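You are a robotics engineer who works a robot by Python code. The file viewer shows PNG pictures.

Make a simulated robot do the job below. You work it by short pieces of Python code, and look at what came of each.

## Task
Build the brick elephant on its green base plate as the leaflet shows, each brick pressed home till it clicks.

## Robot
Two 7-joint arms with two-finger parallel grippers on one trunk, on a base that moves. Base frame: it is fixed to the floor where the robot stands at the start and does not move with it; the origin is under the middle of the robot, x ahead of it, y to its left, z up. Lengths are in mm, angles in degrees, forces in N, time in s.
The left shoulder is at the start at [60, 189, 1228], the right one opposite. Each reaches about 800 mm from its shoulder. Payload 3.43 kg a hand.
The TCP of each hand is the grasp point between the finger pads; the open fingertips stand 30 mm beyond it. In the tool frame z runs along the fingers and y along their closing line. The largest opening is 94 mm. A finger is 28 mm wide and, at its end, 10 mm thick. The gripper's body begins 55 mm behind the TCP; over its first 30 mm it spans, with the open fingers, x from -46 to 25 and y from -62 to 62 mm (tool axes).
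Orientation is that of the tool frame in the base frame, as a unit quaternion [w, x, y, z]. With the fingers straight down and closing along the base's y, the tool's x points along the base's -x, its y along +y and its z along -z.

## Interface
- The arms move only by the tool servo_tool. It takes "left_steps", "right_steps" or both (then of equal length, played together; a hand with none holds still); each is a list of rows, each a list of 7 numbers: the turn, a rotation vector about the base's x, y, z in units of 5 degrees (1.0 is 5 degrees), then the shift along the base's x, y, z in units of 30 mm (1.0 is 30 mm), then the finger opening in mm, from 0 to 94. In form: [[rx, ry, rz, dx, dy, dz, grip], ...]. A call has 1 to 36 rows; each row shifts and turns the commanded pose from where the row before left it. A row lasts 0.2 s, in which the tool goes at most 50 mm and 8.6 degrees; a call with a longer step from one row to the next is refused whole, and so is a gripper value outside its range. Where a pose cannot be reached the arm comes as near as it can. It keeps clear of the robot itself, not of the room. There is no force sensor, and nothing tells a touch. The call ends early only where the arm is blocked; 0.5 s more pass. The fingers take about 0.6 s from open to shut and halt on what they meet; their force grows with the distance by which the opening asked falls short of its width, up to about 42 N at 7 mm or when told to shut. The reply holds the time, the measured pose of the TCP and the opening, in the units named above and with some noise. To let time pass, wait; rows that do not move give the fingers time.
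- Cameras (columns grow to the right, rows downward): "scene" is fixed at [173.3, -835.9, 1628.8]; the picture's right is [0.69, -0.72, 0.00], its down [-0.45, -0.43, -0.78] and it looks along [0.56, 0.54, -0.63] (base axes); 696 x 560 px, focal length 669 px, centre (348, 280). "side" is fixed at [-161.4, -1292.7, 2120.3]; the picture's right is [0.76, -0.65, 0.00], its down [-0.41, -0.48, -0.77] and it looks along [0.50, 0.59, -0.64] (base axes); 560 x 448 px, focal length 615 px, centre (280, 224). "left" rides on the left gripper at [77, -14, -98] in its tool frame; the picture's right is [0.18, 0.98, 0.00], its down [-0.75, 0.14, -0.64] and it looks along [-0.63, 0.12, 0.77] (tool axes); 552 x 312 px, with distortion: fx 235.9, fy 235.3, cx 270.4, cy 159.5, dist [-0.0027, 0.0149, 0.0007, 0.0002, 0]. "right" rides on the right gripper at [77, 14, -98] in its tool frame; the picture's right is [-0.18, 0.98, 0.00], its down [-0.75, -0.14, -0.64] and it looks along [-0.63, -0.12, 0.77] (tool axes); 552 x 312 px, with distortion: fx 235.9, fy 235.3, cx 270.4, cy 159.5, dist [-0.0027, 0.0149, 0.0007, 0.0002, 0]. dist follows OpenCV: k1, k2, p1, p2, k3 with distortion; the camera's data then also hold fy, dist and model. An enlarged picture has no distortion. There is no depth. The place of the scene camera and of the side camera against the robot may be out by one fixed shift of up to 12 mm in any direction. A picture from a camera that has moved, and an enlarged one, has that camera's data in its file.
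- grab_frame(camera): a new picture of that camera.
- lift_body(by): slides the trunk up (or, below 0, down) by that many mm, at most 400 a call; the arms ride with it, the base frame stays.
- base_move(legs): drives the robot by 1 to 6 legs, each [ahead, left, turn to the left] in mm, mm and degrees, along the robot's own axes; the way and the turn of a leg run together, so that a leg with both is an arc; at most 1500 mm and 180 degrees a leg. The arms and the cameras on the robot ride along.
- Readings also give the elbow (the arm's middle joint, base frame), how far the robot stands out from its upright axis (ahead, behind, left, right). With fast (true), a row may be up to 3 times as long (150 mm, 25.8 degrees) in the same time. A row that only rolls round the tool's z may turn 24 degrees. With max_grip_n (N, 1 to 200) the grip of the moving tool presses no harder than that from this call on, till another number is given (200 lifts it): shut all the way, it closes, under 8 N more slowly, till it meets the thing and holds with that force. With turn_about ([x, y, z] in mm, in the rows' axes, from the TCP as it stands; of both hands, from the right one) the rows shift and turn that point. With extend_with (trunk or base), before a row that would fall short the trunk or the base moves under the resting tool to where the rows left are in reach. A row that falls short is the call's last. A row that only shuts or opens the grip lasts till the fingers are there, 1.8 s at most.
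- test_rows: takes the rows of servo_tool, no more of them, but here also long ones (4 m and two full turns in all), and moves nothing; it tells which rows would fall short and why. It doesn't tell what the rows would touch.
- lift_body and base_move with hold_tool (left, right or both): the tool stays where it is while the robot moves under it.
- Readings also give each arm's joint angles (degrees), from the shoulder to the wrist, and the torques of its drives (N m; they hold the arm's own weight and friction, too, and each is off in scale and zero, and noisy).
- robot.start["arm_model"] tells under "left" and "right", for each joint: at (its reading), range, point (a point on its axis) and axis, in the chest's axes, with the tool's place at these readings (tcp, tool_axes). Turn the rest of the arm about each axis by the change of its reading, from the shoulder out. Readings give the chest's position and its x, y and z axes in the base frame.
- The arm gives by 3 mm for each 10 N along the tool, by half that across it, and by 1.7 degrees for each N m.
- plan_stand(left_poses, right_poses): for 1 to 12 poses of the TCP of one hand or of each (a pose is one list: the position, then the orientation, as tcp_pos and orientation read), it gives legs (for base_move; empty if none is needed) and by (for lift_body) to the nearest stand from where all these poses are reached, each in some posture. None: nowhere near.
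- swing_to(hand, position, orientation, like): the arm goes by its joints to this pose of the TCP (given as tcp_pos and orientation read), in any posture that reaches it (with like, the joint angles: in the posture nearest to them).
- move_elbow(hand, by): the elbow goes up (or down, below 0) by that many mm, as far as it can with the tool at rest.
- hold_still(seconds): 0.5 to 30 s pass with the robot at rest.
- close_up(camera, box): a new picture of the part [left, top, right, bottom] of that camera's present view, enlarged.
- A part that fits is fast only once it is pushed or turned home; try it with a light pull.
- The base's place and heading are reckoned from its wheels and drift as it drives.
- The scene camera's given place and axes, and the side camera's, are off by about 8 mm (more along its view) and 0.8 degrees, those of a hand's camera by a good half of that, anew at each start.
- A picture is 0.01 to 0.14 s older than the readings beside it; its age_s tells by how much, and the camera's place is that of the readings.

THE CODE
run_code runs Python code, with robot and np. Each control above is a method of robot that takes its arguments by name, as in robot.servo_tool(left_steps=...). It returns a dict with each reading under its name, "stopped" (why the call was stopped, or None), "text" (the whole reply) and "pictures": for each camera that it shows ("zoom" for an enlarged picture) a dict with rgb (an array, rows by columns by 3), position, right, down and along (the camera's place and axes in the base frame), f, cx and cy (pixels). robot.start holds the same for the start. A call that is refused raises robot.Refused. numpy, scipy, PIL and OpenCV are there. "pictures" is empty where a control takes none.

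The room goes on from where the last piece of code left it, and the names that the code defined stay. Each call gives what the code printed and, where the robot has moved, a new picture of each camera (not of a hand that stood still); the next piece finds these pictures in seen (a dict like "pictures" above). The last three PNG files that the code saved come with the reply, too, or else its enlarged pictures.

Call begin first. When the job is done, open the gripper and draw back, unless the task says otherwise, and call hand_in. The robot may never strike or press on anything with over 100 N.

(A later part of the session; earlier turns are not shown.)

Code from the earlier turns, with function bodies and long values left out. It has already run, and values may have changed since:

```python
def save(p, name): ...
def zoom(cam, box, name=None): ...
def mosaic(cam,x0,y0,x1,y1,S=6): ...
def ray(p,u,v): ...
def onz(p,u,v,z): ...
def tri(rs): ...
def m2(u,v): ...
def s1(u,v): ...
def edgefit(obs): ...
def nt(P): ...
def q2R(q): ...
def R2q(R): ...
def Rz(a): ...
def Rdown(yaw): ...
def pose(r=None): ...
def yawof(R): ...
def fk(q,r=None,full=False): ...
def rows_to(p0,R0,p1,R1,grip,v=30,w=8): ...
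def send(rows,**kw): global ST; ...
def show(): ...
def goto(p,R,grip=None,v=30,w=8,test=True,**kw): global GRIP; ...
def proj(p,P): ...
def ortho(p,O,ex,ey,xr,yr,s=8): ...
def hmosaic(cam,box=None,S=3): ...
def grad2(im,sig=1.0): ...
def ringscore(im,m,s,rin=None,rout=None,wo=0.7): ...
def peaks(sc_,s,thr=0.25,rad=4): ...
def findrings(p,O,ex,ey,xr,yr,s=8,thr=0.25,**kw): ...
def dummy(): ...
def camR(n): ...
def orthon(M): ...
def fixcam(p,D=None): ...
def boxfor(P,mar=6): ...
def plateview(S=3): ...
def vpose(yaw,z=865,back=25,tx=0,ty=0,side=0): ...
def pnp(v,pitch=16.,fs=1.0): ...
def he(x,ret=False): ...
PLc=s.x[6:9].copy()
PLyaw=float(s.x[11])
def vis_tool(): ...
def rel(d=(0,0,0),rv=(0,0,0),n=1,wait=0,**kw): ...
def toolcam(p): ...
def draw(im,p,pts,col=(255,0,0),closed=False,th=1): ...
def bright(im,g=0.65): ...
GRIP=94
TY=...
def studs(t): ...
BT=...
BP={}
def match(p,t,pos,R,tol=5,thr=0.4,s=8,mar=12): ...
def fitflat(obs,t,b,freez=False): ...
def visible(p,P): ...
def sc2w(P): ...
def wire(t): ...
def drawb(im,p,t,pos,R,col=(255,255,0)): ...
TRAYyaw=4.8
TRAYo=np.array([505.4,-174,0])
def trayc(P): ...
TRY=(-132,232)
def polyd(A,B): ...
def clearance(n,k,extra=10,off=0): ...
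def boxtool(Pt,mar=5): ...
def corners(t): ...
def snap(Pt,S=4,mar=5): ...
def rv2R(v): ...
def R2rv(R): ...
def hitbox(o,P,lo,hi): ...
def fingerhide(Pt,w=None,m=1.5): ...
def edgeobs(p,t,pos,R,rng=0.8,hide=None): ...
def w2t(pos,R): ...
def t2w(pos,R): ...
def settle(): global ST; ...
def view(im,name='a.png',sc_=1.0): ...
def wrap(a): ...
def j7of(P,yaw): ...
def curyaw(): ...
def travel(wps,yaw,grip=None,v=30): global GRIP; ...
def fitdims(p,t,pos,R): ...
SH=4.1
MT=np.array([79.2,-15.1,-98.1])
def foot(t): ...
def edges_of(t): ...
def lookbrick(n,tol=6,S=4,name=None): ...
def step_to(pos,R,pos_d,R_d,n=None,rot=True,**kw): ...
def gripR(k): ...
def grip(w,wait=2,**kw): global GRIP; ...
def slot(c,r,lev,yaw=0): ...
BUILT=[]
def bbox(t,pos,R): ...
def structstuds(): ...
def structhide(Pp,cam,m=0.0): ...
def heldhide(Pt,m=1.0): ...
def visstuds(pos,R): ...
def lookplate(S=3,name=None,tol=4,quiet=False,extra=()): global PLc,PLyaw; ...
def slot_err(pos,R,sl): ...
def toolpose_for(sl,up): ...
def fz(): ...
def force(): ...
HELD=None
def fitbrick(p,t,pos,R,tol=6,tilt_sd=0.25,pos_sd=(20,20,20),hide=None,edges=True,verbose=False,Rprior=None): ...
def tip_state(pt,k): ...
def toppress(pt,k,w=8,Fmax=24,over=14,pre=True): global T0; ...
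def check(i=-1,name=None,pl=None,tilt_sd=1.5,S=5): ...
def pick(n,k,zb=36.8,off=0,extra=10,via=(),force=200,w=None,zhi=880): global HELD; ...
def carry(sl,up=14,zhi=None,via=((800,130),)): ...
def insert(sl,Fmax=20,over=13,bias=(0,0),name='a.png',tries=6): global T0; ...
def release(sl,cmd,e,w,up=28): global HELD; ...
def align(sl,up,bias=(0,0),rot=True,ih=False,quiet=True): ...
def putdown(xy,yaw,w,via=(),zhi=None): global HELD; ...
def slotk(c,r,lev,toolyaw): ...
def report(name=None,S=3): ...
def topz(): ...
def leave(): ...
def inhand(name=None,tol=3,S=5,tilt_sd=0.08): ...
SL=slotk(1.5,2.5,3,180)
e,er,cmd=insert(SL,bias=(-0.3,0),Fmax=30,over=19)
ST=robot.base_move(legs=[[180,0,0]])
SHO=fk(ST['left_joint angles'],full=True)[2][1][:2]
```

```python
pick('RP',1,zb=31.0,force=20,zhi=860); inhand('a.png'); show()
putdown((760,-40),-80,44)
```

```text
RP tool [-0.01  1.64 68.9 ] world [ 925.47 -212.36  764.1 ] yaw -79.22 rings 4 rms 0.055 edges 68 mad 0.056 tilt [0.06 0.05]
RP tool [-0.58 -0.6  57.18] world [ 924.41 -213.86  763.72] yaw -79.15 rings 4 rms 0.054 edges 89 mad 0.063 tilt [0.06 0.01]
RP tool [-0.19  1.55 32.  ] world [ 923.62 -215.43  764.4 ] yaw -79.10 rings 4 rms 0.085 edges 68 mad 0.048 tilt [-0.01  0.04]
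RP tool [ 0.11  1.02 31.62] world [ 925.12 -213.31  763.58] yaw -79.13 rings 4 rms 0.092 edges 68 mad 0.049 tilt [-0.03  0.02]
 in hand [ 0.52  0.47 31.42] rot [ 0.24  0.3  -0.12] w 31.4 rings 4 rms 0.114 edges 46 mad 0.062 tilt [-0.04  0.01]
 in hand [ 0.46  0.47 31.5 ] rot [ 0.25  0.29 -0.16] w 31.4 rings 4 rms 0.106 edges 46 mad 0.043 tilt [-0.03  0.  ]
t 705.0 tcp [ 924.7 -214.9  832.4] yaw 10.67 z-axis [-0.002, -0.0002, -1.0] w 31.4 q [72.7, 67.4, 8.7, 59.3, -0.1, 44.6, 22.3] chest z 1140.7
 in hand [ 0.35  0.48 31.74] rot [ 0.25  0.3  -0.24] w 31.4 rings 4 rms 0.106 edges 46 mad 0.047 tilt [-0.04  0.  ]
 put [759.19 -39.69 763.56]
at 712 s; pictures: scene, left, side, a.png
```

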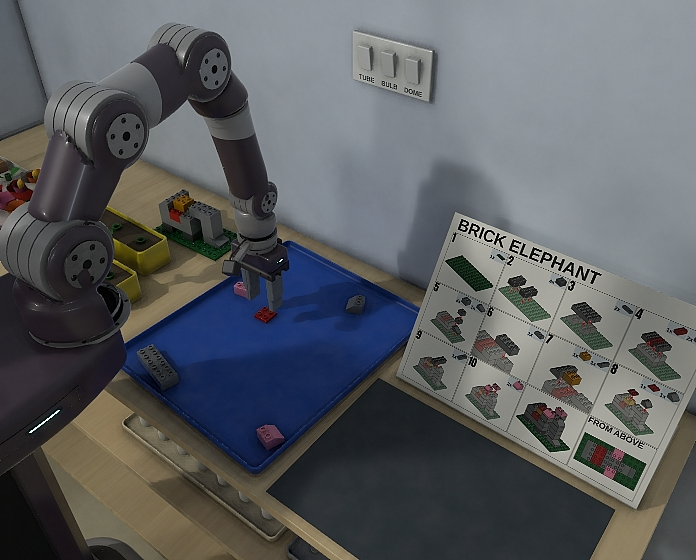

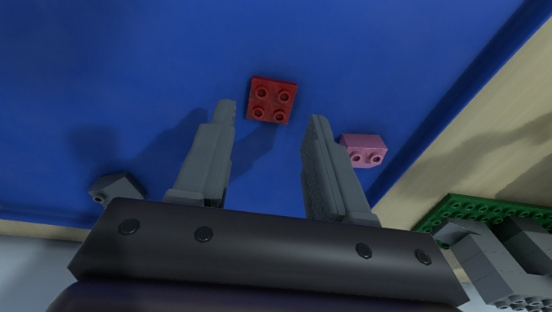

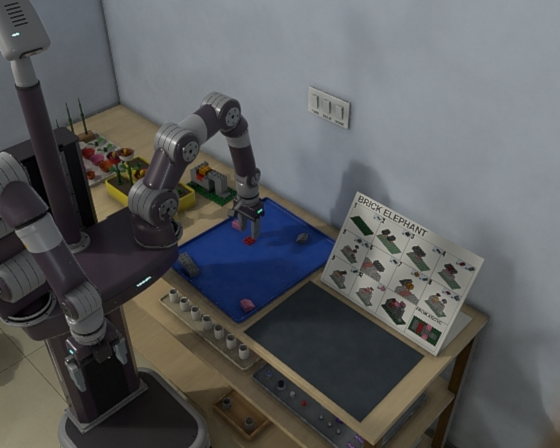

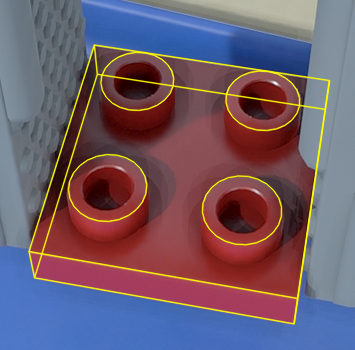

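```python
LIP=7.0
pick('S2',2,zhi=860,force=30,off=2); inhand('a.png')
putdown((770,-130),180,44)
print(clearance('P2',1),clearance('P2',1,extra=8))
yaw=BP['P2'][3]+90
travel([[600,-250,860]],yaw,grip=60); goto([580,-271,840],Rdown(yaw)); rel(wait=1); show(); lookbrick('P2',tol=7)
p=toolcam(hmosaic('left',[160,20,390,200],3)); im=bright(p['rgb'])
L=np.array([[x,TRY[0],776] for x in (10,140)])@Rz(TRAYyaw).T+TRAYo; draw(im,p,[w2t(q,np.eye(3))[0] for q in L]); drawb(im,p,'S2',*w2t(BP['P2'][:3],Rz(BP['P2'][3])))
view(im,'b.png'); print(clearance('P2',1),clearance('P2',0))
```

```text
S2 tool [ 1.4   2.05 66.99] world [ 897.19 -145.23  764.41] yaw 124.01 rings 2 rms 0.047 edges 91 mad 0.032 tilt [-0.01 -0.01]
S2 tool [ 2.99  0.27 58.77] world [ 896.97 -146.53  764.72] yaw 124.08 rings 2 rms 0.044 edges 114 mad 0.049 tilt [-0.02  0.03]
S2 tool [ 2.15  0.65 36.12] world [ 895.54 -145.76  763.17] yaw 124.01 rings 2 rms 0.043 edges 114 mad 0.033 tilt [-0.01  0.01]
 in hand [ 2.7   0.33 35.84] rot [ 0.25  0.29 -0.23] w 30.4 rings 2 rms 0.031 edges 64 mad 0.051 tilt [0.   0.01]
 in hand [ 2.73  0.35 35.79] rot [ 0.25  0.29 -0.22] w 30.4 rings 2 rms 0.042 edges 64 mad 0.048 tilt [0. 0.]
 in hand [ 2.3   0.42 36.62] rot [ 0.25  0.3  -0.13] w 30.4 rings 2 rms 0.119 edges 64 mad 0.042 tilt [-0.  0.]
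 put [ 769.61 -131.19  764.38]
(6.1, 'rim') (6.3, 'rim')
t 731.9 tcp [ 580.5 -272.5  841.3] yaw 80.18 z-axis [-0.0002, -0.0028, -1.0] w 59.8 q [40.7, 13.5, 55.4, 110.7, 31.7, 0.1, 92.1] chest z 1139.0
P2 tool [-1.62  2.97 78.13] world [ 577.83 -270.62  763.17] yaw -9.63 rings 2 rms 0.064 edges 102 mad 0.045 tilt [ 0.14 -0.01]
(8.3, 'rim') (-4.3, 'rim')
at 732 s; pictures: scene, left, side, a.png, b.png
```

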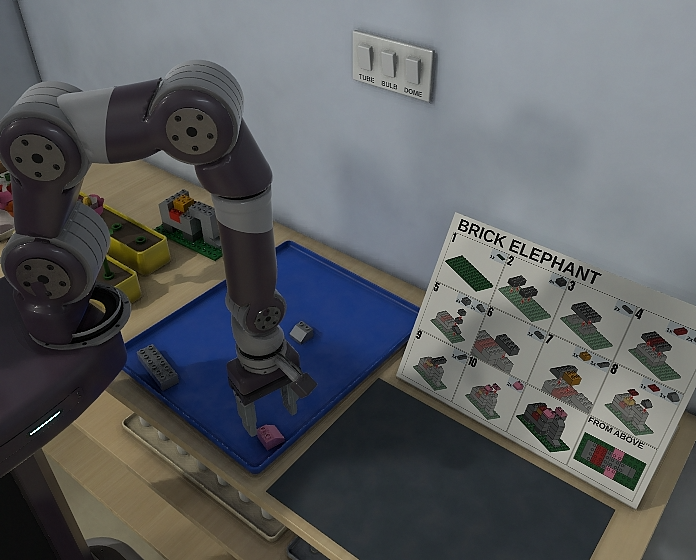

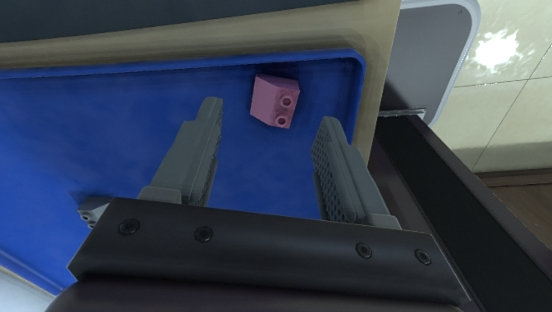

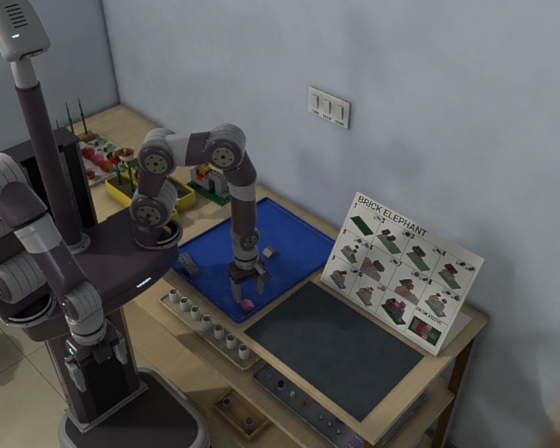

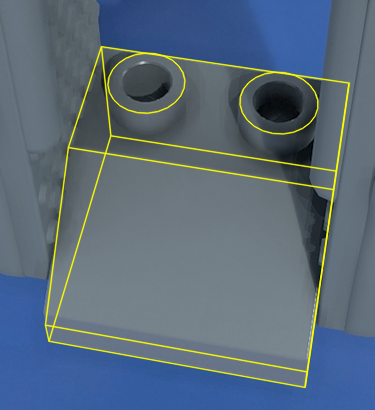

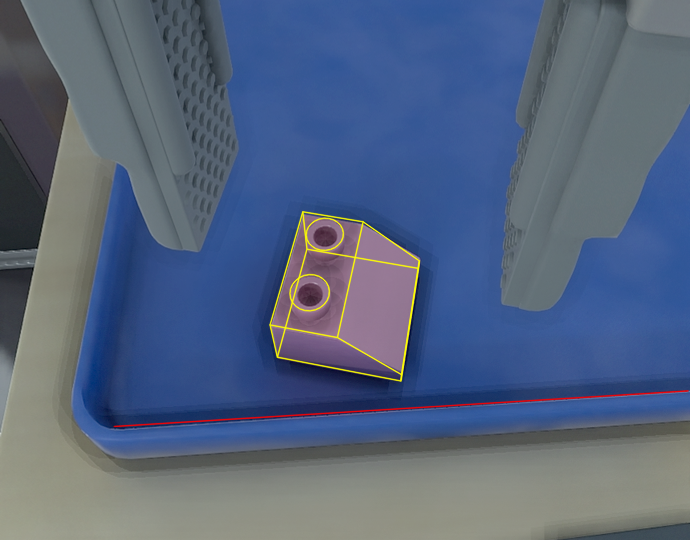

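```python
for L in (8.0,8.6,9.2,9.8):
    LIP=L; pos,R,p=lookbrick('P2',S=5)
    E=edgeobs(p,'S2',pos,R,rng=1.0); d={}
    for P_,u,nn,ei in E: d.setdefault(ei,[]).append((u-proj(p,pos+R@P_))@nn/7)
    print(L,{k:round(float(np.median(v)),2) for k,v in d.items()})
LIP=9.0
pick('P2',1,zb=32,force=20,zhi=850); inhand('a.png'); show()
putdown((690,-110),-30,44); show()
```

```text
P2 tool [-1.83  3.05 78.84] world [ 577.79 -270.4   762.46] yaw -9.88 rings 2 rms 0.084 edges 88 mad 0.067 tilt [0.09 0.05]
8.0 {1: 0.06, 3: -0.03, 4: 0.05, 7: 0.1, 8: 0.08, 13: 0.06}
P2 tool [-1.94  3.11 79.11] world [ 577.75 -270.28  762.18] yaw -9.93 rings 2 rms 0.105 edges 88 mad 0.075 tilt [0.1  0.05]
8.6 {1: 0.06, 3: -0.03, 4: 0.05, 7: 0.21, 8: 0.1, 13: 0.06}
P2 tool [-1.91  3.09 79.  ] world [ 577.76 -270.32  762.29] yaw -9.76 rings 2 rms 0.105 edges 82 mad 0.056 tilt [0.09 0.03]
9.2 {1: 0.05, 3: -0.03, 4: 0.05, 7: 0.35, 8: 0.28, 13: 0.02}
P2 tool [-1.84  3.05 78.82] world [ 577.79 -270.39  762.48] yaw -9.72 rings 2 rms 0.085 edges 78 mad 0.053 tilt [0.09 0.03]
9.8 {1: 0.03, 3: -0.03, 4: 0.05, 7: 0.49, 8: 0.42, 13: 0.02}
P2 tool [ 0.57 -2.17 67.66] world [ 579.84 -270.83  764.14] yaw -9.55 rings 2 rms 0.024 edges 100 mad 0.059 tilt [ 0.17 -0.04]
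P2 tool [ 1.05 -0.14 58.67] world [ 579.25 -271.15  764.73] yaw -9.52 rings 2 rms 0.022 edges 100 mad 0.060 tilt [ 0.17 -0.06]
P2 tool [-1.14  0.61 32.  ] world [ 579.13 -271.23  762.99] yaw -9.86 rings 2 rms 0.096 edges 82 mad 0.067 tilt [-0.06  0.07]
 in hand [-1.32  0.66 33.24] rot [0.22 0.03 0.05] w 31.4 rings 2 rms 0.225 edges 52 mad 0.129 tilt [-0.05  0.03]
 in hand [-1.25  0.62 33.16] rot [0.22 0.06 0.21] w 31.4 rings 2 rms 0.224 edges 52 mad 0.119 tilt [-0.08  0.03]
t 738.1 tcp [ 578.9 -271.8  831.8] yaw 80.67 z-axis [-0.0013, 0.0015, -1.0] w 31.4 q [40.5, 13.2, 59.2, 107.6, 32.9, 0.1, 91.6] chest z 1139.0
 in hand [-1.16  0.71 33.03] rot [0.22 0.04 0.25] w 31.4 rings 2 rms 0.195 edges 52 mad 0.118 tilt [-0.06  0.03]
 put [ 689.68 -110.02  763.97]
t 745.3 tcp [ 691.6 -111.7  833.5] yaw 60.10 z-axis [-0.0055, 0.0015, -1.0] w 44.1 q [83.8, 22.2, 48.6, 104.1, 0.1, 5.3, 60.5] chest z 1137.8
at 745 s; pictures: scene, left, side, a.png
```

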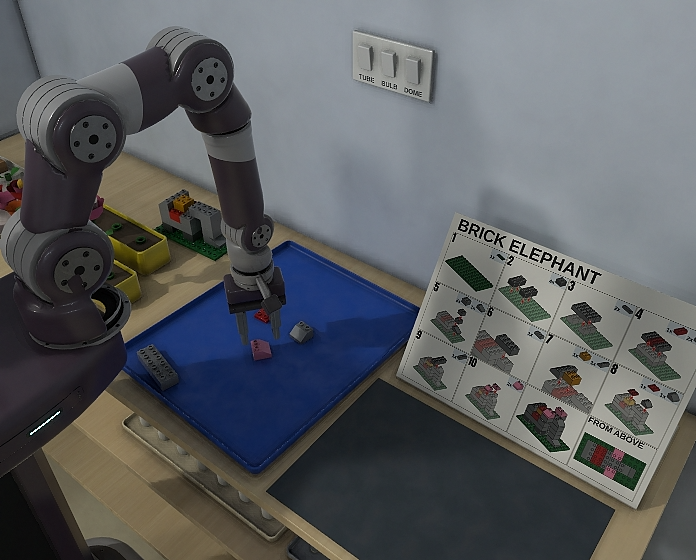

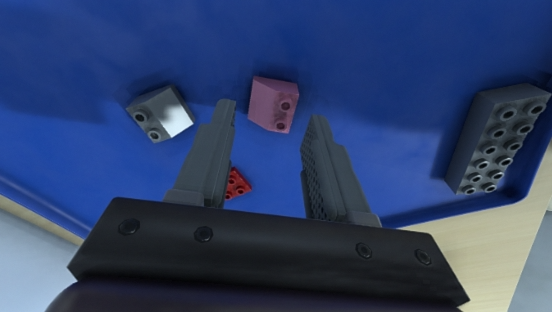

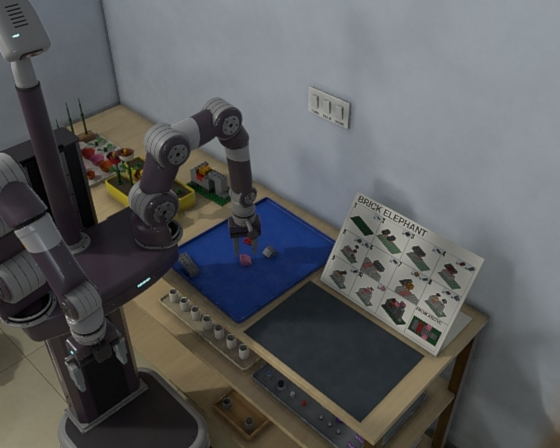

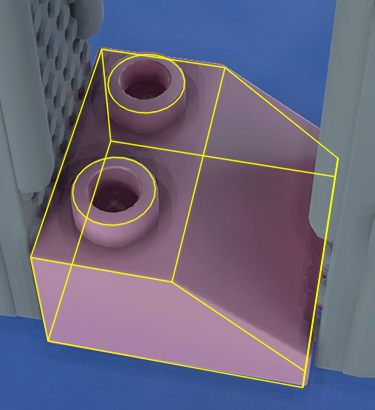

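```python
LIP=7.2
_edges_of=edges_of
def edges_of(t):
    E=_edges_of(t)
    if TY[t][3]: E[9]=(E[9][0],E[9][0]+[0,1,0],E[9][2],E[9][3])   # the lip's top edge is only shading
    return E
travel([[700,-190,900]],5,grip=60)
ST=robot.base_move(legs=[[-180,0,0]]); print(ST['stopped'],ST['robot x, y, heading']); settle(); show()
SHO=fk(ST['left_joint angles'],full=True)[2][1][:2]; print(SHO)
grip(94); travel([[800,120,920],PLc+Rz(PLyaw)@[0,-40,135]],PLyaw+90); rel(wait=1); show()
old=PLc.copy(); lookplate(tol=7.5); report('a.png'); print(PLc-old)
```

```text
None [201.1, 111.1, -84.3]
t 749.7 tcp [682.8 -15.7 898.6] yaw 4.93 z-axis [0.002, 0.0001, -1.0] w 60.2 q [68.6, 14.1, 40.9, 108.8, 0.0, 16.0, 20.7] chest z 1138.1
[394.54  65.93]
t 754.6 tcp [784.5 269.4 906. ] yaw 9.87 z-axis [-0.0018, -0.0022, -1.0] w 94.0 q [111.9, 35.7, 27.4, 80.1, 0.3, 37.0, -17.8] chest z 1137.8
 plate [826.85 277.98 770.19] yaw -79.86 rings 39/39 mad 0.035 max 0.16 tilt [-0.15  0.18]
 plate [826.8  277.98 770.22] yaw -79.86 rings 39/39 mad 0.034 max 0.17 tilt [-0.16  0.18]
 heights: RED 2: -0.14 [-0.14 -0.13]; G3 5: -0.01 [-0.14 0.22]; G1 7: 0.04 [-0.05 0.13]; OR 4: 0.02 [-0.08 0.12]; S4 2: 0.14 [0.09 0.19]
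[ 0.    1.38 -0.29]
at 755 s; pictures: scene, right, left, side, a.png
```

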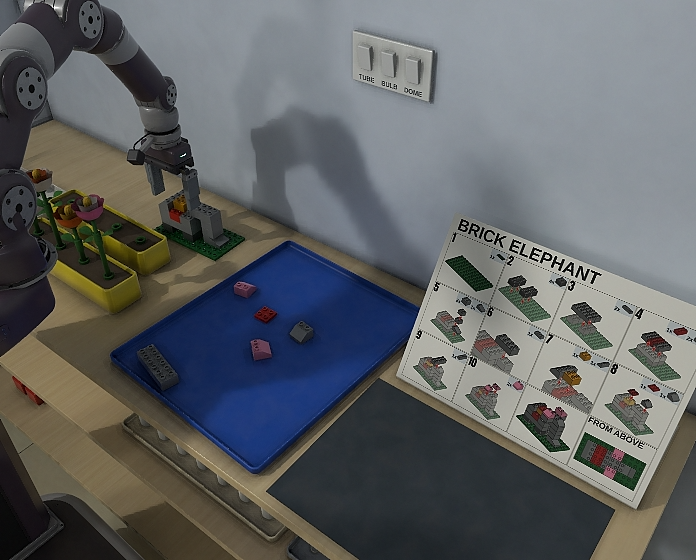

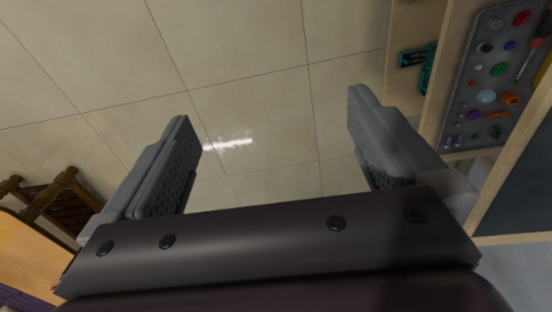

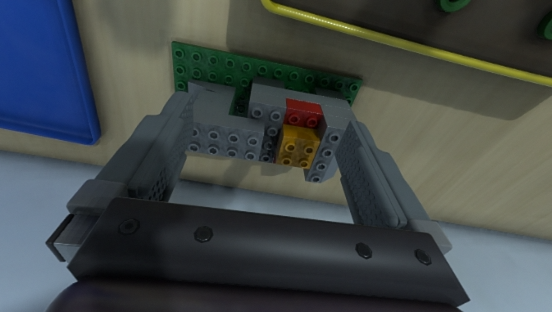

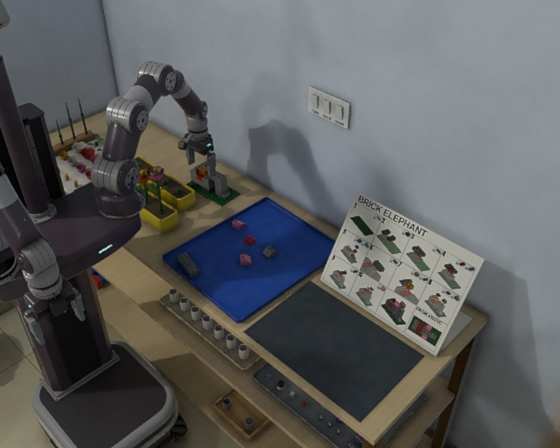

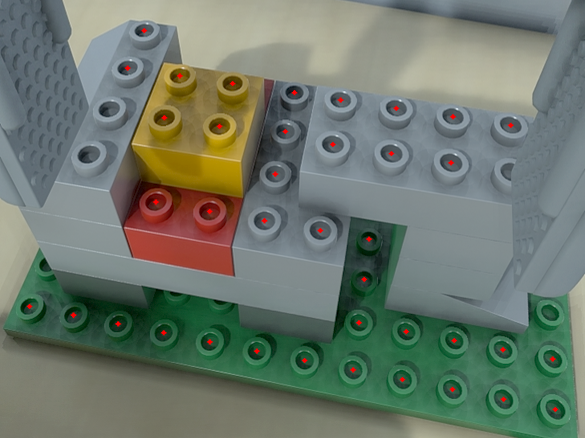

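```python
leave(); pick('RP',1,zb=31.0,off=-1,force=25,via=[(800,100)])
SL=slotk(3.5,2.5,4,180); carry(SL,up=14); show()
e,er,cmd=insert(SL,Fmax=14,over=9)
pos,R,p=lookplate(name='a.png',extra=[('RP',*SL)])
```

```text
RP tool [-0.43 -1.28 66.47] world [758.67 -43.36 764.62] yaw -80.09 rings 4 rms 0.053 edges 89 mad 0.052 tilt [0.03 0.03]
RP tool [-0.59  0.64 58.49] world [758.3  -41.48 764.81] yaw -79.97 rings 4 rms 0.055 edges 89 mad 0.067 tilt [0.02 0.  ]
RP tool [-0.19  0.39 30.84] world [758.69 -42.14 765.36] yaw -80.01 rings 4 rms 0.046 edges 89 mad 0.063 tilt [ 0.03 -0.01]
 in hand [-1.43  0.45 31.35] rot [ 0.24  0.09 -0.38] w 30.8 rings 4 rms 0.055 edges 44 mad 0.067 tilt [-0.02  0.  ]
t 768.4 tcp [822.2 306.9 887.3] yaw 99.73 z-axis [-0.0087, 0.0021, -1.0] w 30.8 q [113.6, 48.4, 21.7, 66.0, -0.5, 44.2, 70.9] chest z 1138.6
 in hand [-1.52  0.49 31.53] rot [ 0.24  0.13 -0.4 ] w 30.8 rings 4 rms 0.039 edges 44 mad 0.097 tilt [-0.05  0.01]
  err [-0.89  0.2  12.55] rot [-0.28  0.15 -0.1 ]
  err [-1.75 -0.26  8.45] rot [-0.04 -0.28 -0.13]
  err [ 0.04 -0.48  6.46] rot [ 0.34 -0.01  0.4 ]
  err [0.05 0.33 2.91] rot [0.27 0.01 0.4 ]
 in hand [-1.92  0.56 31.99] rot [ 0.25  0.08 -0.42] w 31.1 rings 4 rms 0.087 edges 24 mad 0.021 tilt [-0.  0.]
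  err [-0.68 -0.09 -1.48] rot [0.4  0.15 0.49]
  cmd -11.0 F 15.9
 plate [828.63 275.64 770.05] yaw -79.93 rings 10/10 mad 0.021 max 0.06 tilt [-0.05  0.01]
at 774 s; pictures: scene, left, side, a.png
```

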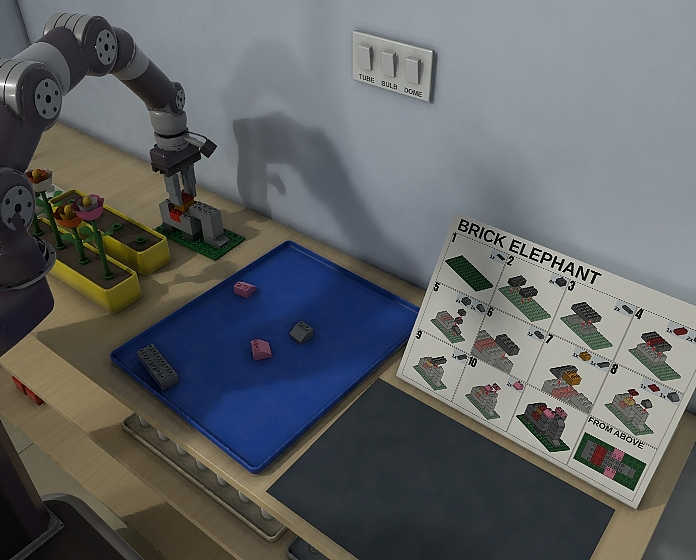

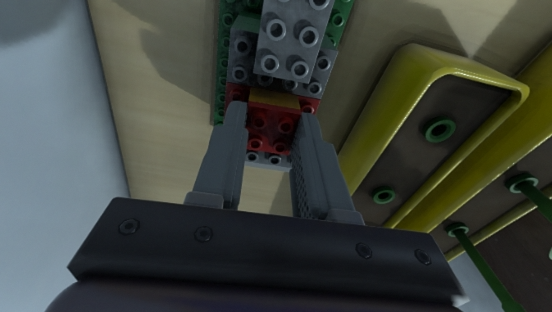

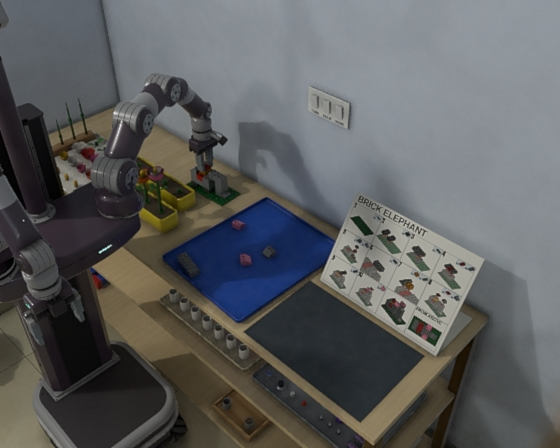

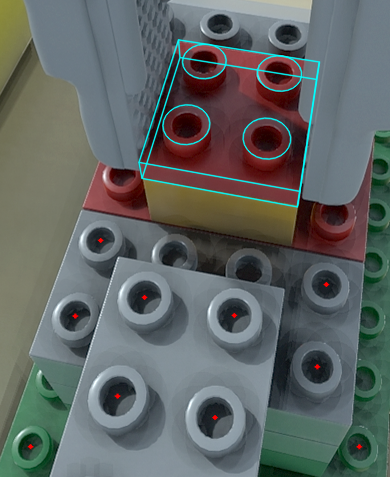

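```python
e[2]=0; release(SL,cmd,e,42); leave(); toppress(SL[0]+[0,0,6.4+SH],1); leave()
pick('S2',2,off=3,force=32,zb=36.3,via=[(800,100)])
SL=slotk(8.5,2.5,4,180); print(SL[1][:,0]); carry(SL,up=14); show(); inhand('b.png')
e,er,cmd=insert(SL,Fmax=20,over=13)
pos,R,p=lookplate(name='a.png',extra=[('S2',*SL)])
```

```text
tip [0.58 0.79 2.13] [ 0.08 -0.2   0.15]
  pressed: cmd -14.9 F 24.8 tip [ 0.71  0.72 -0.32] [0.72 0.04 0.2 ]
S2 tool [ 2.15 -1.66 67.81] world [ 769.97 -133.73  764.4 ] yaw -179.80 rings 2 rms 0.085 edges 91 mad 0.042 tilt [-0.01 -0.01]
S2 tool [ 2.51 -0.63 58.87] world [ 769.83 -133.1   765.01] yaw -179.78 rings 2 rms 0.058 edges 93 mad 0.041 tilt [-0.02  0.01]
S2 tool [ 3.7  -0.25 36.86] world [ 770.44 -132.3   763.63] yaw -179.75 rings 2 rms 0.038 edges 93 mad 0.037 tilt [-0.01  0.01]
 in hand [ 3.53  0.41 36.87] rot [ 0.25  0.22 -0.12] w 30.5 rings 2 rms 0.012 edges 43 mad 0.030 tilt [ 0. -0.]
[1. 0. 0.]
t 801.7 tcp [837.6 233.  893.5] yaw 100.23 z-axis [-0.0044, 0.001, -1.0] w 30.5 q [105.0, 43.5, 24.7, 70.6, -0.3, 41.3, 79.8] chest z 1138.6
 in hand [ 3.65  0.42 36.74] rot [ 0.25  0.26 -0.18] w 30.5 rings 2 rms 0.034 edges 43 mad 0.046 tilt [ 0.   -0.04]
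 in hand [ 3.67  0.41 36.69] rot [ 0.25  0.26 -0.14] w 30.5 rings 2 rms 0.041 edges 43 mad 0.041 tilt [ 0.   -0.04]
  err [-0.53  2.08 13.41] rot [ 0.05 -0.09  0.28]
  err [ 1.05 -0.83  8.83] rot [-0.06 -0.03  0.28]
  err [-0.08 -0.42  6.79] rot [-0.01 -0.06 -0.25]
  err [0.06 0.19 2.8 ] rot [ 0.05 -0.11 -0.14]
 in hand [ 3.23  0.5  37.27] rot [ 0.25  0.22 -0.14] w 30.5 rings 2 rms 0.016 edges 22 mad 0.022 tilt [ 0. -0.]
  err [-0.37  0.14 -0.98] rot [ 0.17  0.01 -0.12]
  cmd -11.0 F 20.0
 plate [827.85 275.77 772.31] yaw -80.07 rings 23/23 mad 0.017 max 0.09 tilt [0.01 0.04]
at 807 s; pictures: scene, left, side, b.png, a.png
```

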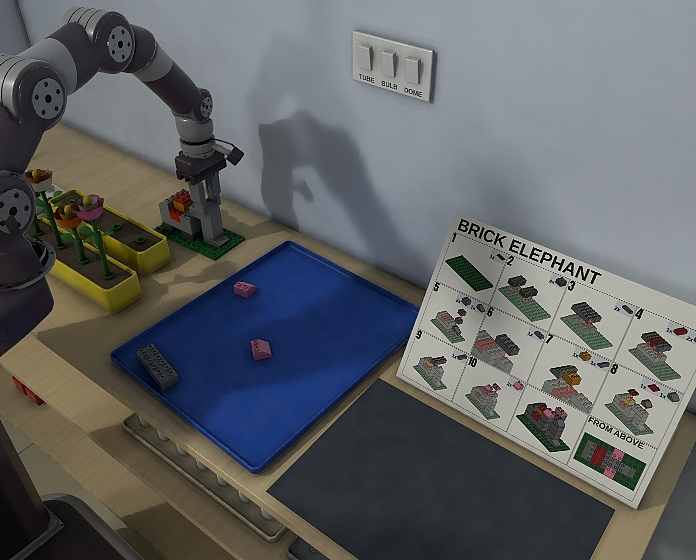

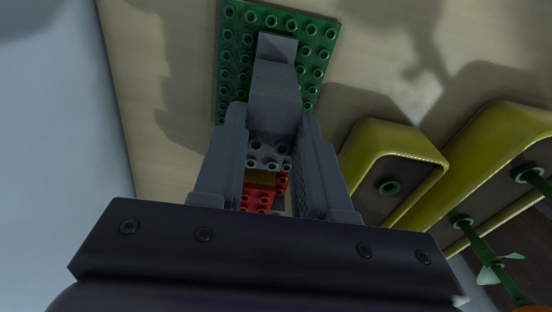

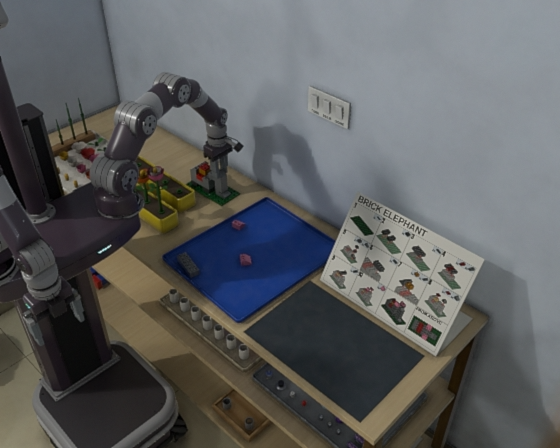

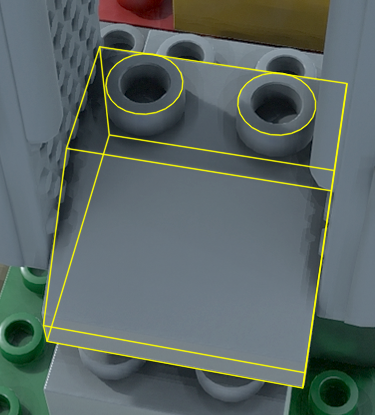

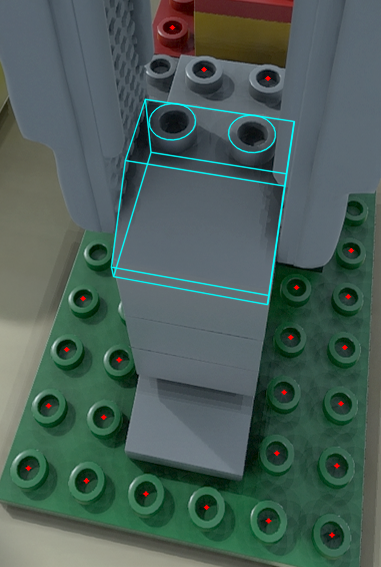

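```python
e[2]=0; release(SL,cmd,e,42); leave(); toppress(SL[0]+[-8,0,23.3],1,w=0,Fmax=20,over=12); leave(); grip(94)
travel([PLc+Rz(PLyaw)@[5,-35,155]],PLyaw+90); rel(wait=1); report('a.png')
travel([[800,100,925],[640,-80,880]],80,grip=42); show()
p0,R0=pose()
for yaw in (84,-6):
    P1_=np.array([*BP['C'][:2],850]); P2_=np.array([*BP['C'][:2],801])
    rows=rows_to(p0,R0,P1_,Rdown(yaw),42)+rows_to(P1_,Rdown(yaw),P2_,Rdown(yaw),42)
    print(yaw,robot.test_rows(left_steps=rows)['text'])
```

```text
tip [-0.03  0.65  1.71] [ 0.22 -0.26  0.06]
  pressed: cmd -13.8 F 23.4 tip [-0.2  -0.01 -0.43] [ 0.49 -0.19  0.04]
 plate [827.93 277.8  770.95] yaw -79.87 rings 41/41 mad 0.034 max 0.18 tilt [-0.13  0.  ]
 heights: RED 2: -0.17 [-0.17 -0.16]; G3 5: 0.01 [-0.14 0.25]; G1 4: 0.06 [-0.02 0.13]; S4 4: 0.11 [0.02 0.19]; RP 4: 0.04 [-0.18 0.25]; S2 2: 0.06 [0.04 0.09]
t 825.5 tcp [639.3 -82.5 877.2] yaw 80.02 z-axis [-0.0085, 0.0007, -1.0] w 42.1 q [53.7, 15.9, 44.3, 107.9, 1.2, 12.3, 109.6] chest z 1139.0
84 every row is in reach
-6 left hand would fall short: row 11 (row 11: the arm would meet the robot's body; short by 8.0 mm and 5.0 degrees; another posture of the arm reaches the last pose; with extend_with the robot looks for a place from which the rows are in reach)
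at 826 s; pictures: scene, left, side, a.png
```

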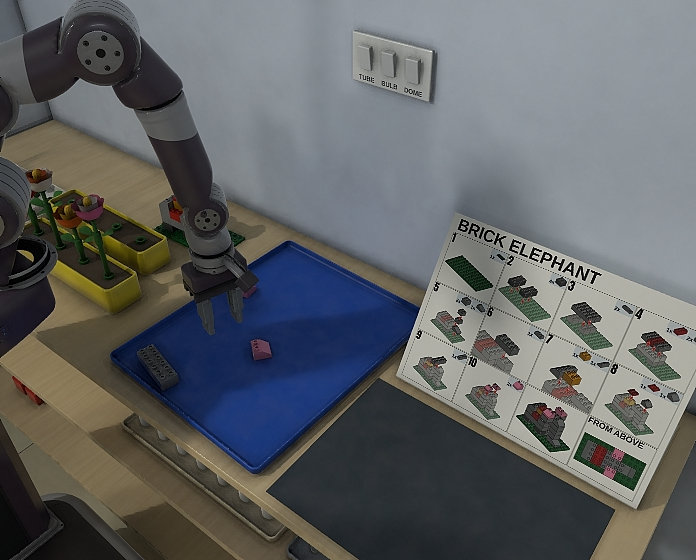

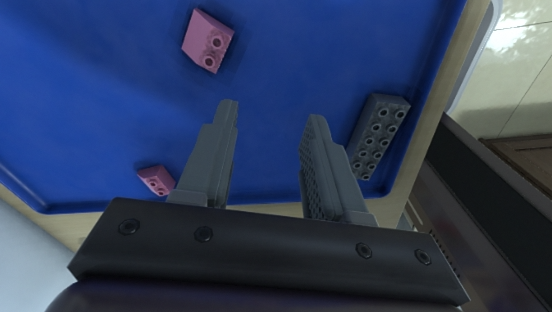

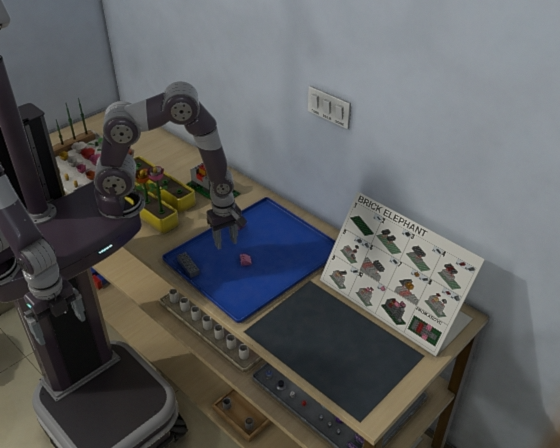

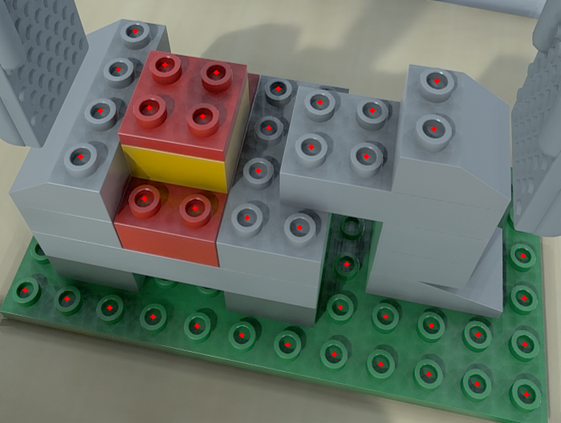

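```python
pick('C',2,off=4,extra=8,zhi=860,force=32,zb=38); show()
putdown((810,-110),-85,44,via=[(620,-50)],zhi=850)
pick('C',1,zb=49.7,w=94,force=30,zhi=860); inhand('a.png'); show()
```

```text
C tool [ 4.08 -0.53 69.29] world [534.9  -19.41 765.1 ] yaw -96.23 rings 12 rms 0.028 edges 197 mad 0.074 tilt [-0.01  0.04]
C tool [ 5.73 -0.31 57.44] world [535.92 -18.34 764.45] yaw -96.20 rings 12 rms 0.032 edges 197 mad 0.045 tilt [0.03 0.07]
C tool [ 4.17 -0.36 56.39] world [534.13 -18.4  764.6 ] yaw -96.25 rings 12 rms 0.029 edges 197 mad 0.056 tilt [0.   0.03]
C tool [ 4.6  -0.44 37.9 ] world [535.44 -19.12 764.3 ] yaw -96.23 rings 12 rms 0.034 edges 197 mad 0.047 tilt [ 0.03 -0.03]
 in hand [ 4.19  0.32 38.47] rot [ 0.18 -0.19  0.12] w 30.7 rings 12 rms 0.050 edges 90 mad 0.037 tilt [-0.07  0.21]
t 833.5 tcp [536.  -15.  837.1] yaw 83.84 z-axis [-0.0002, -0.0028, -1.0] w 30.7 q [55.2, 9.9, 60.4, 122.7, -0.2, -13.1, 113.3] chest z 1137.4
Traceback (most recent call last):
  File "code76", line 3, in <module>
    putdown((810,-110),-85,44,via=[(620,-50)],zhi=850)
    ~~~~~~~^^^^^^^^^^^^^^^^^^^^^^^^^^^^^^^^^^^^^^^^^^^
  File "code45", line 6, in putdown
    travel([[p0[0],p0[1],z]]+[[*v,z] for v in via]+[[P[0],P[1],z]],ty); inhand()
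    ~~~~~~^^^^^^^^^^^^^^^^^^^^^^^^^^^^^^^^^^^^^^^^^^^^^^^^^^^^^^^^^^^^
  File "code29", line 127, in travel
    if not t.startswith('every row'): raise RuntimeError(t)
                                      ^^^^^^^^^^^^^^^^^^^^^
RuntimeError: left hand would fall short: row 6, 7, 8, 9, 10, 11 (row 6: the arm can't take that pose from this posture; short by 19.0 mm and 1.0 degrees; another posture of the arm reaches the last pose; with extend_with the robot looks for a place from which the rows are in reach)
at 834 s; pictures: scene, left, side, 2508_zoom.png, 2509_zoom.png, 2510_zoom.png
```

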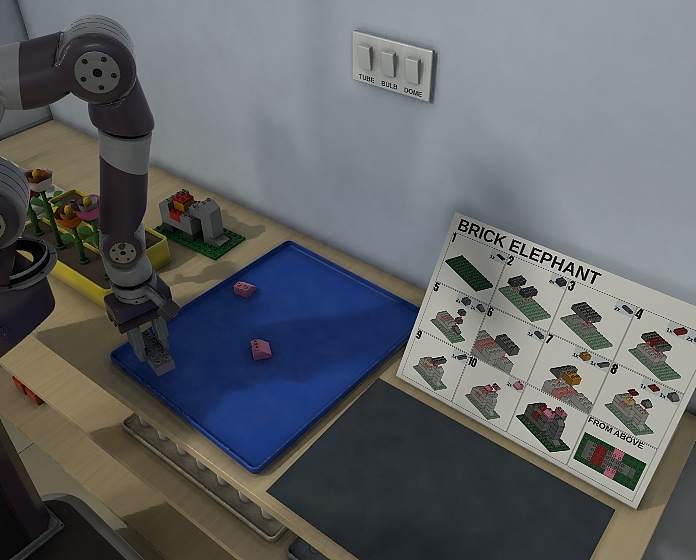

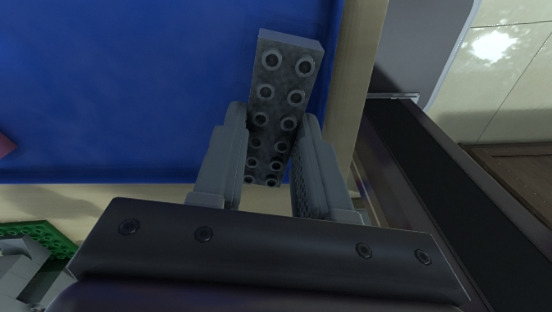

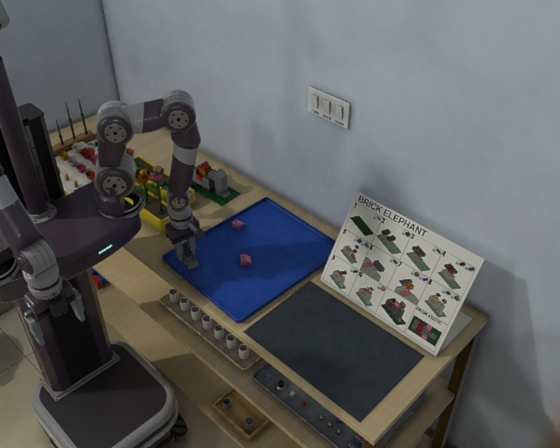

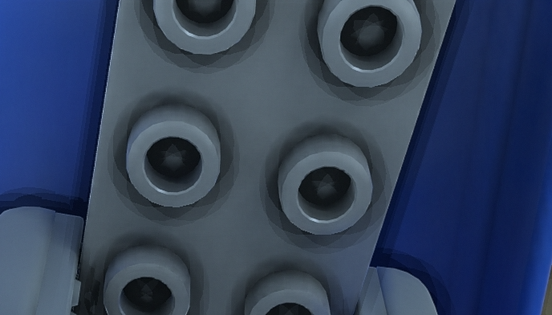

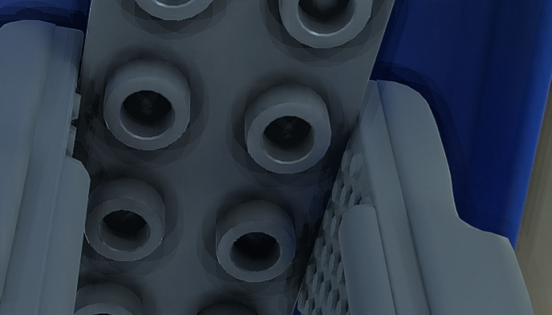

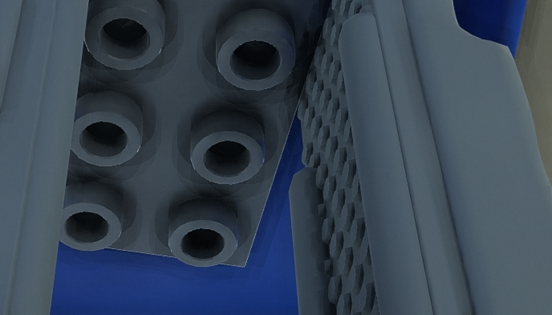

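```python
def mkrows(wps,yaw,v=30):
    p0,R0=pose(); y0=curyaw(); P=[p0]+[np.array(w,float) for w in wps]
    Ls=np.r_[0,np.cumsum([np.linalg.norm(P[i+1]-P[i]) for i in range(len(P)-1)])]
    n=int(max(2,np.ceil(Ls[-1]/v),np.ceil(abs(yaw-y0)/8)))
    rows=[]; pp,Rp=p0,R0
    for i in range(1,n+1):
        u=i/n; q=np.array([np.interp(u*Ls[-1],Ls,[x[j] for x in P]) for j in range(3)]); Rq=Rdown(y0+(yaw-y0)*u)
        rows.append([*map(float,R2rv(Rq@Rp.T)/5),*map(float,(q-pp)/30),float(GRIP)]); pp,Rp=q,Rq
    return rows
for wps,yaw in [([[600,-50,860],[720,-80,870]],84),([[560,-30,890],[640,-80,900],[760,-100,880]],84),([[640,-75,850],[760,-110,860]],60),([[570,-40,840],[720,-130,870]],84)]:
    for v in (20,35):
        print(wps,yaw,v,robot.test_rows(left_steps=mkrows(wps,yaw,v))['text'][:110])
```

```text
[[600, -50, 860], [720, -80, 870]] 84 20 left hand would fall short: row 8, 9, 10, 11 (row 8: the arm can't take that pose from this posture; short by 
[[600, -50, 860], [720, -80, 870]] 84 35 left hand would fall short: row 4 (row 4: the arm can't take that pose from this posture; short by 7.0 mm and 
[[560, -30, 890], [640, -80, 900], [760, -100, 880]] 84 20 every row is in reach
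[[560, -30, 890], [640, -80, 900], [760, -100, 880]] 84 35 every row is in reach
[[640, -75, 850], [760, -110, 860]] 60 20 every row is in reach
[[640, -75, 850], [760, -110, 860]] 60 35 every row is in reach
[[570, -40, 840], [720, -130, 870]] 84 20 left hand would fall short: row 7 (row 7: the arm can't take that pose from this posture; short by 10.0 mm and
[[570, -40, 840], [720, -130, 870]] 84 35 left hand would fall short: row 5 (row 5: the arm can't take that pose from this posture; short by 29.0 mm and
at 834 s; pictures: scene, side
```

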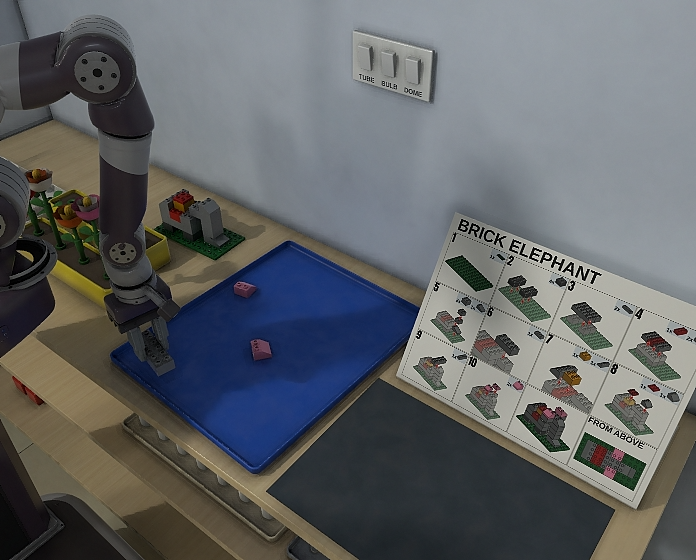

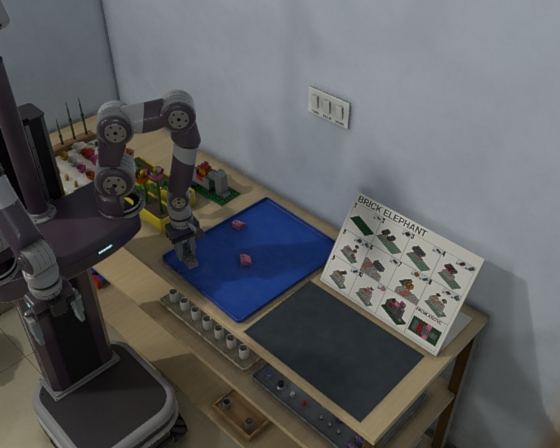

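```python
send(mkrows([[560,-30,890],[640,-80,900],[760,-100,880]],84,20)); show()
putdown((810,-110),-85,44,zhi=850)
pick('C',1,zb=49.7,w=94,force=30,zhi=860); inhand('a.png'); show()
```

```text
t 837.5 tcp [ 759.5 -100.2  882.7] yaw 83.84 z-axis [0.0086, 0.0024, -1.0] w 30.6 q [59.9, 44.7, 13.7, 99.6, -0.6, 21.6, 109.0] chest z 1157.9
 in hand [ 4.2   0.33 38.45] rot [ 0.17 -0.19 -0.04] w 30.6 rings 12 rms 0.049 edges 126 mad 0.045 tilt [-0.08  0.21]
 put [ 809.79 -111.17  765.45]
C tool [-0.25  0.9  68.43] world [ 809.74 -109.99  764.47] yaw -84.77 rings 12 rms 0.025 edges 211 mad 0.047 tilt [ 0.18 -0.  ]
C tool [-0.16  0.08 58.29] world [ 811.32 -110.58  762.91] yaw -84.83 rings 12 rms 0.034 edges 190 mad 0.045 tilt [ 0.15 -0.05]
C tool [ 0.22 -0.14 49.77] world [ 810.29 -110.15  763.33] yaw -84.81 rings 12 rms 0.026 edges 169 mad 0.042 tilt [ 0.17 -0.02]
 in hand [-0.13  0.41 49.81] rot [0.14 0.26 0.29] w 88.7 rings 12 rms 0.037 edges 166 mad 0.043 tilt [0.03 0.11]
 in hand [-0.12  0.41 49.81] rot [0.14 0.48 0.26] w 88.7 rings 12 rms 0.066 edges 166 mad 0.059 tilt [-0.2   0.11]
t 851.7 tcp [ 808.9 -108.1  850. ] yaw 5.39 z-axis [0.0059, 0.0023, -1.0] w 88.7 q [61.5, 52.1, 12.3, 85.9, -0.5, 29.3, 28.8] chest z 1138.5
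at 852 s; pictures: scene, left, side, a.png
```

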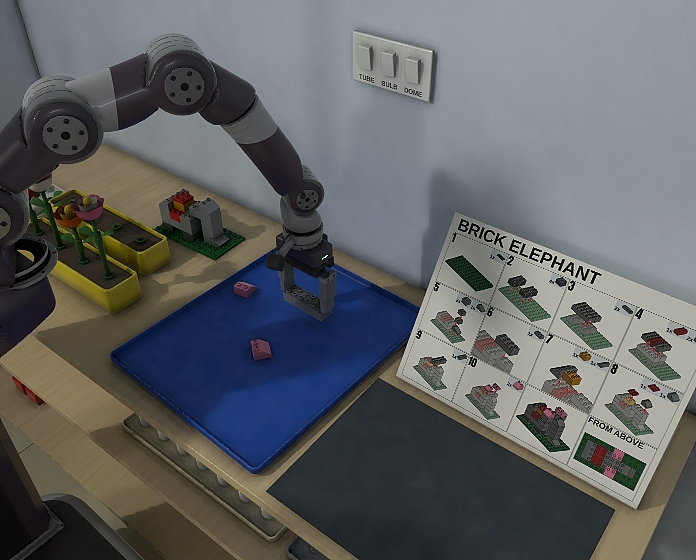

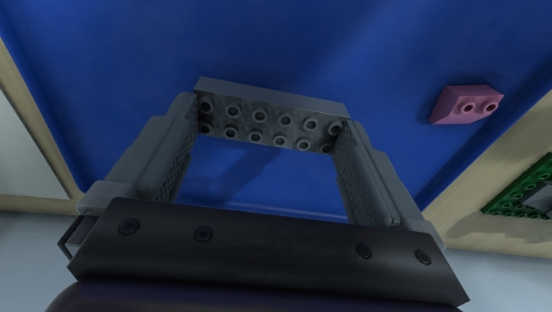

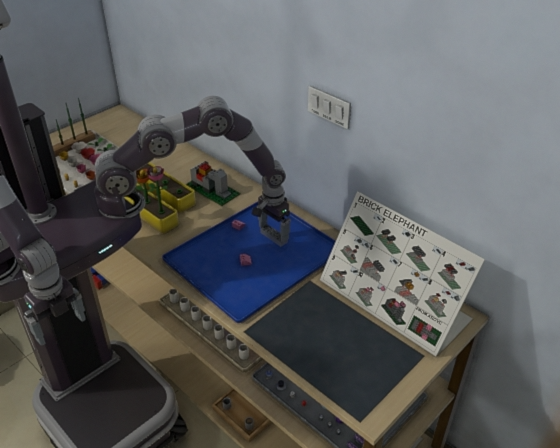

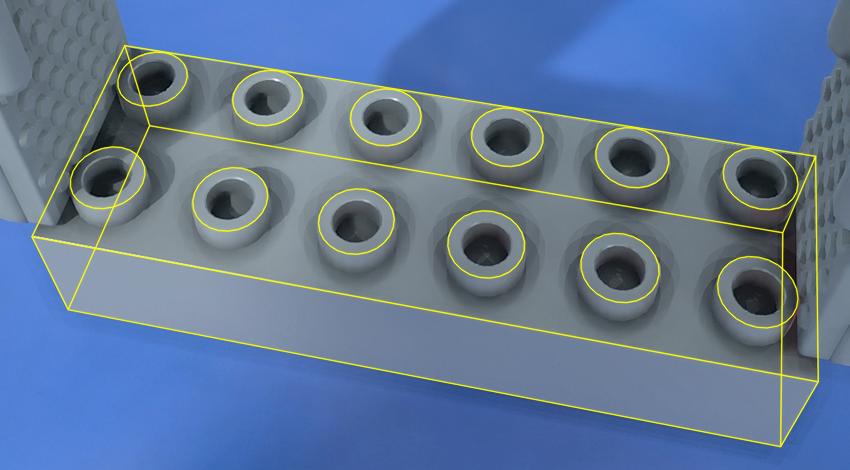

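```python
SL=slotk(6.5,2.5,4,180); carry(SL,up=28,via=[(820,100)]); show()
align(SL,22,bias=(-1.4,0),ih=True); align(SL,14,bias=(-1.1,0))
e,er,cmd=insert(SL,bias=(-0.3,0),Fmax=18,over=12)
pos,R,p=lookplate(name='a.png',extra=[('26',*SL)])
```

```text
t 856.5 tcp [832.  261.8 922.2] yaw 99.98 z-axis [-0.0018, 0.0041, -1.0] w 88.7 q [108.5, 47.9, 8.8, 80.5, -0.3, 42.7, 76.0] chest z 1139.6
 in hand [-0.14  0.49 49.9 ] rot [0.07 0.48 0.24] w 88.7 rings 12 rms 0.046 edges 164 mad 0.061 tilt [-0.19  0.18]
  err [-1.43  0.38 28.38] rot [-0.07 -0.36 -0.41]
  err [-0.94  0.38 22.35] rot [ 0.21 -0.14  0.05]
 in hand [-0.15  0.49 49.91] rot [0.08 0.46 0.24] w 88.7 rings 12 rms 0.048 edges 140 mad 0.064 tilt [-0.18  0.17]
  err [-1.54  0.41 13.22] rot [-0.04  0.32 -0.04]
  err [-0.25 -0.26  8.08] rot [-0.26 -0.41  0.02]
  err [-0.15  0.05  6.57] rot [0.19 0.17 0.  ]
  err [-0.25 -0.06  2.53] rot [ 0.27  0.11 -0.03]
 in hand [-0.13  0.52 49.41] rot [0.03 0.39 0.19] w 88.5 rings 12 rms 0.035 edges 114 mad 0.058 tilt [-0.1   0.22]
  err [-0.19  0.   -0.56] rot [0.36 0.34 0.05]
  cmd -11.0 F 19.7
 plate [828.57 276.02 771.68] yaw -79.85 rings 17/17 mad 0.034 max 0.17 tilt [-0.04 -0.2 ]
at 864 s; pictures: scene, left, side, a.png
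```

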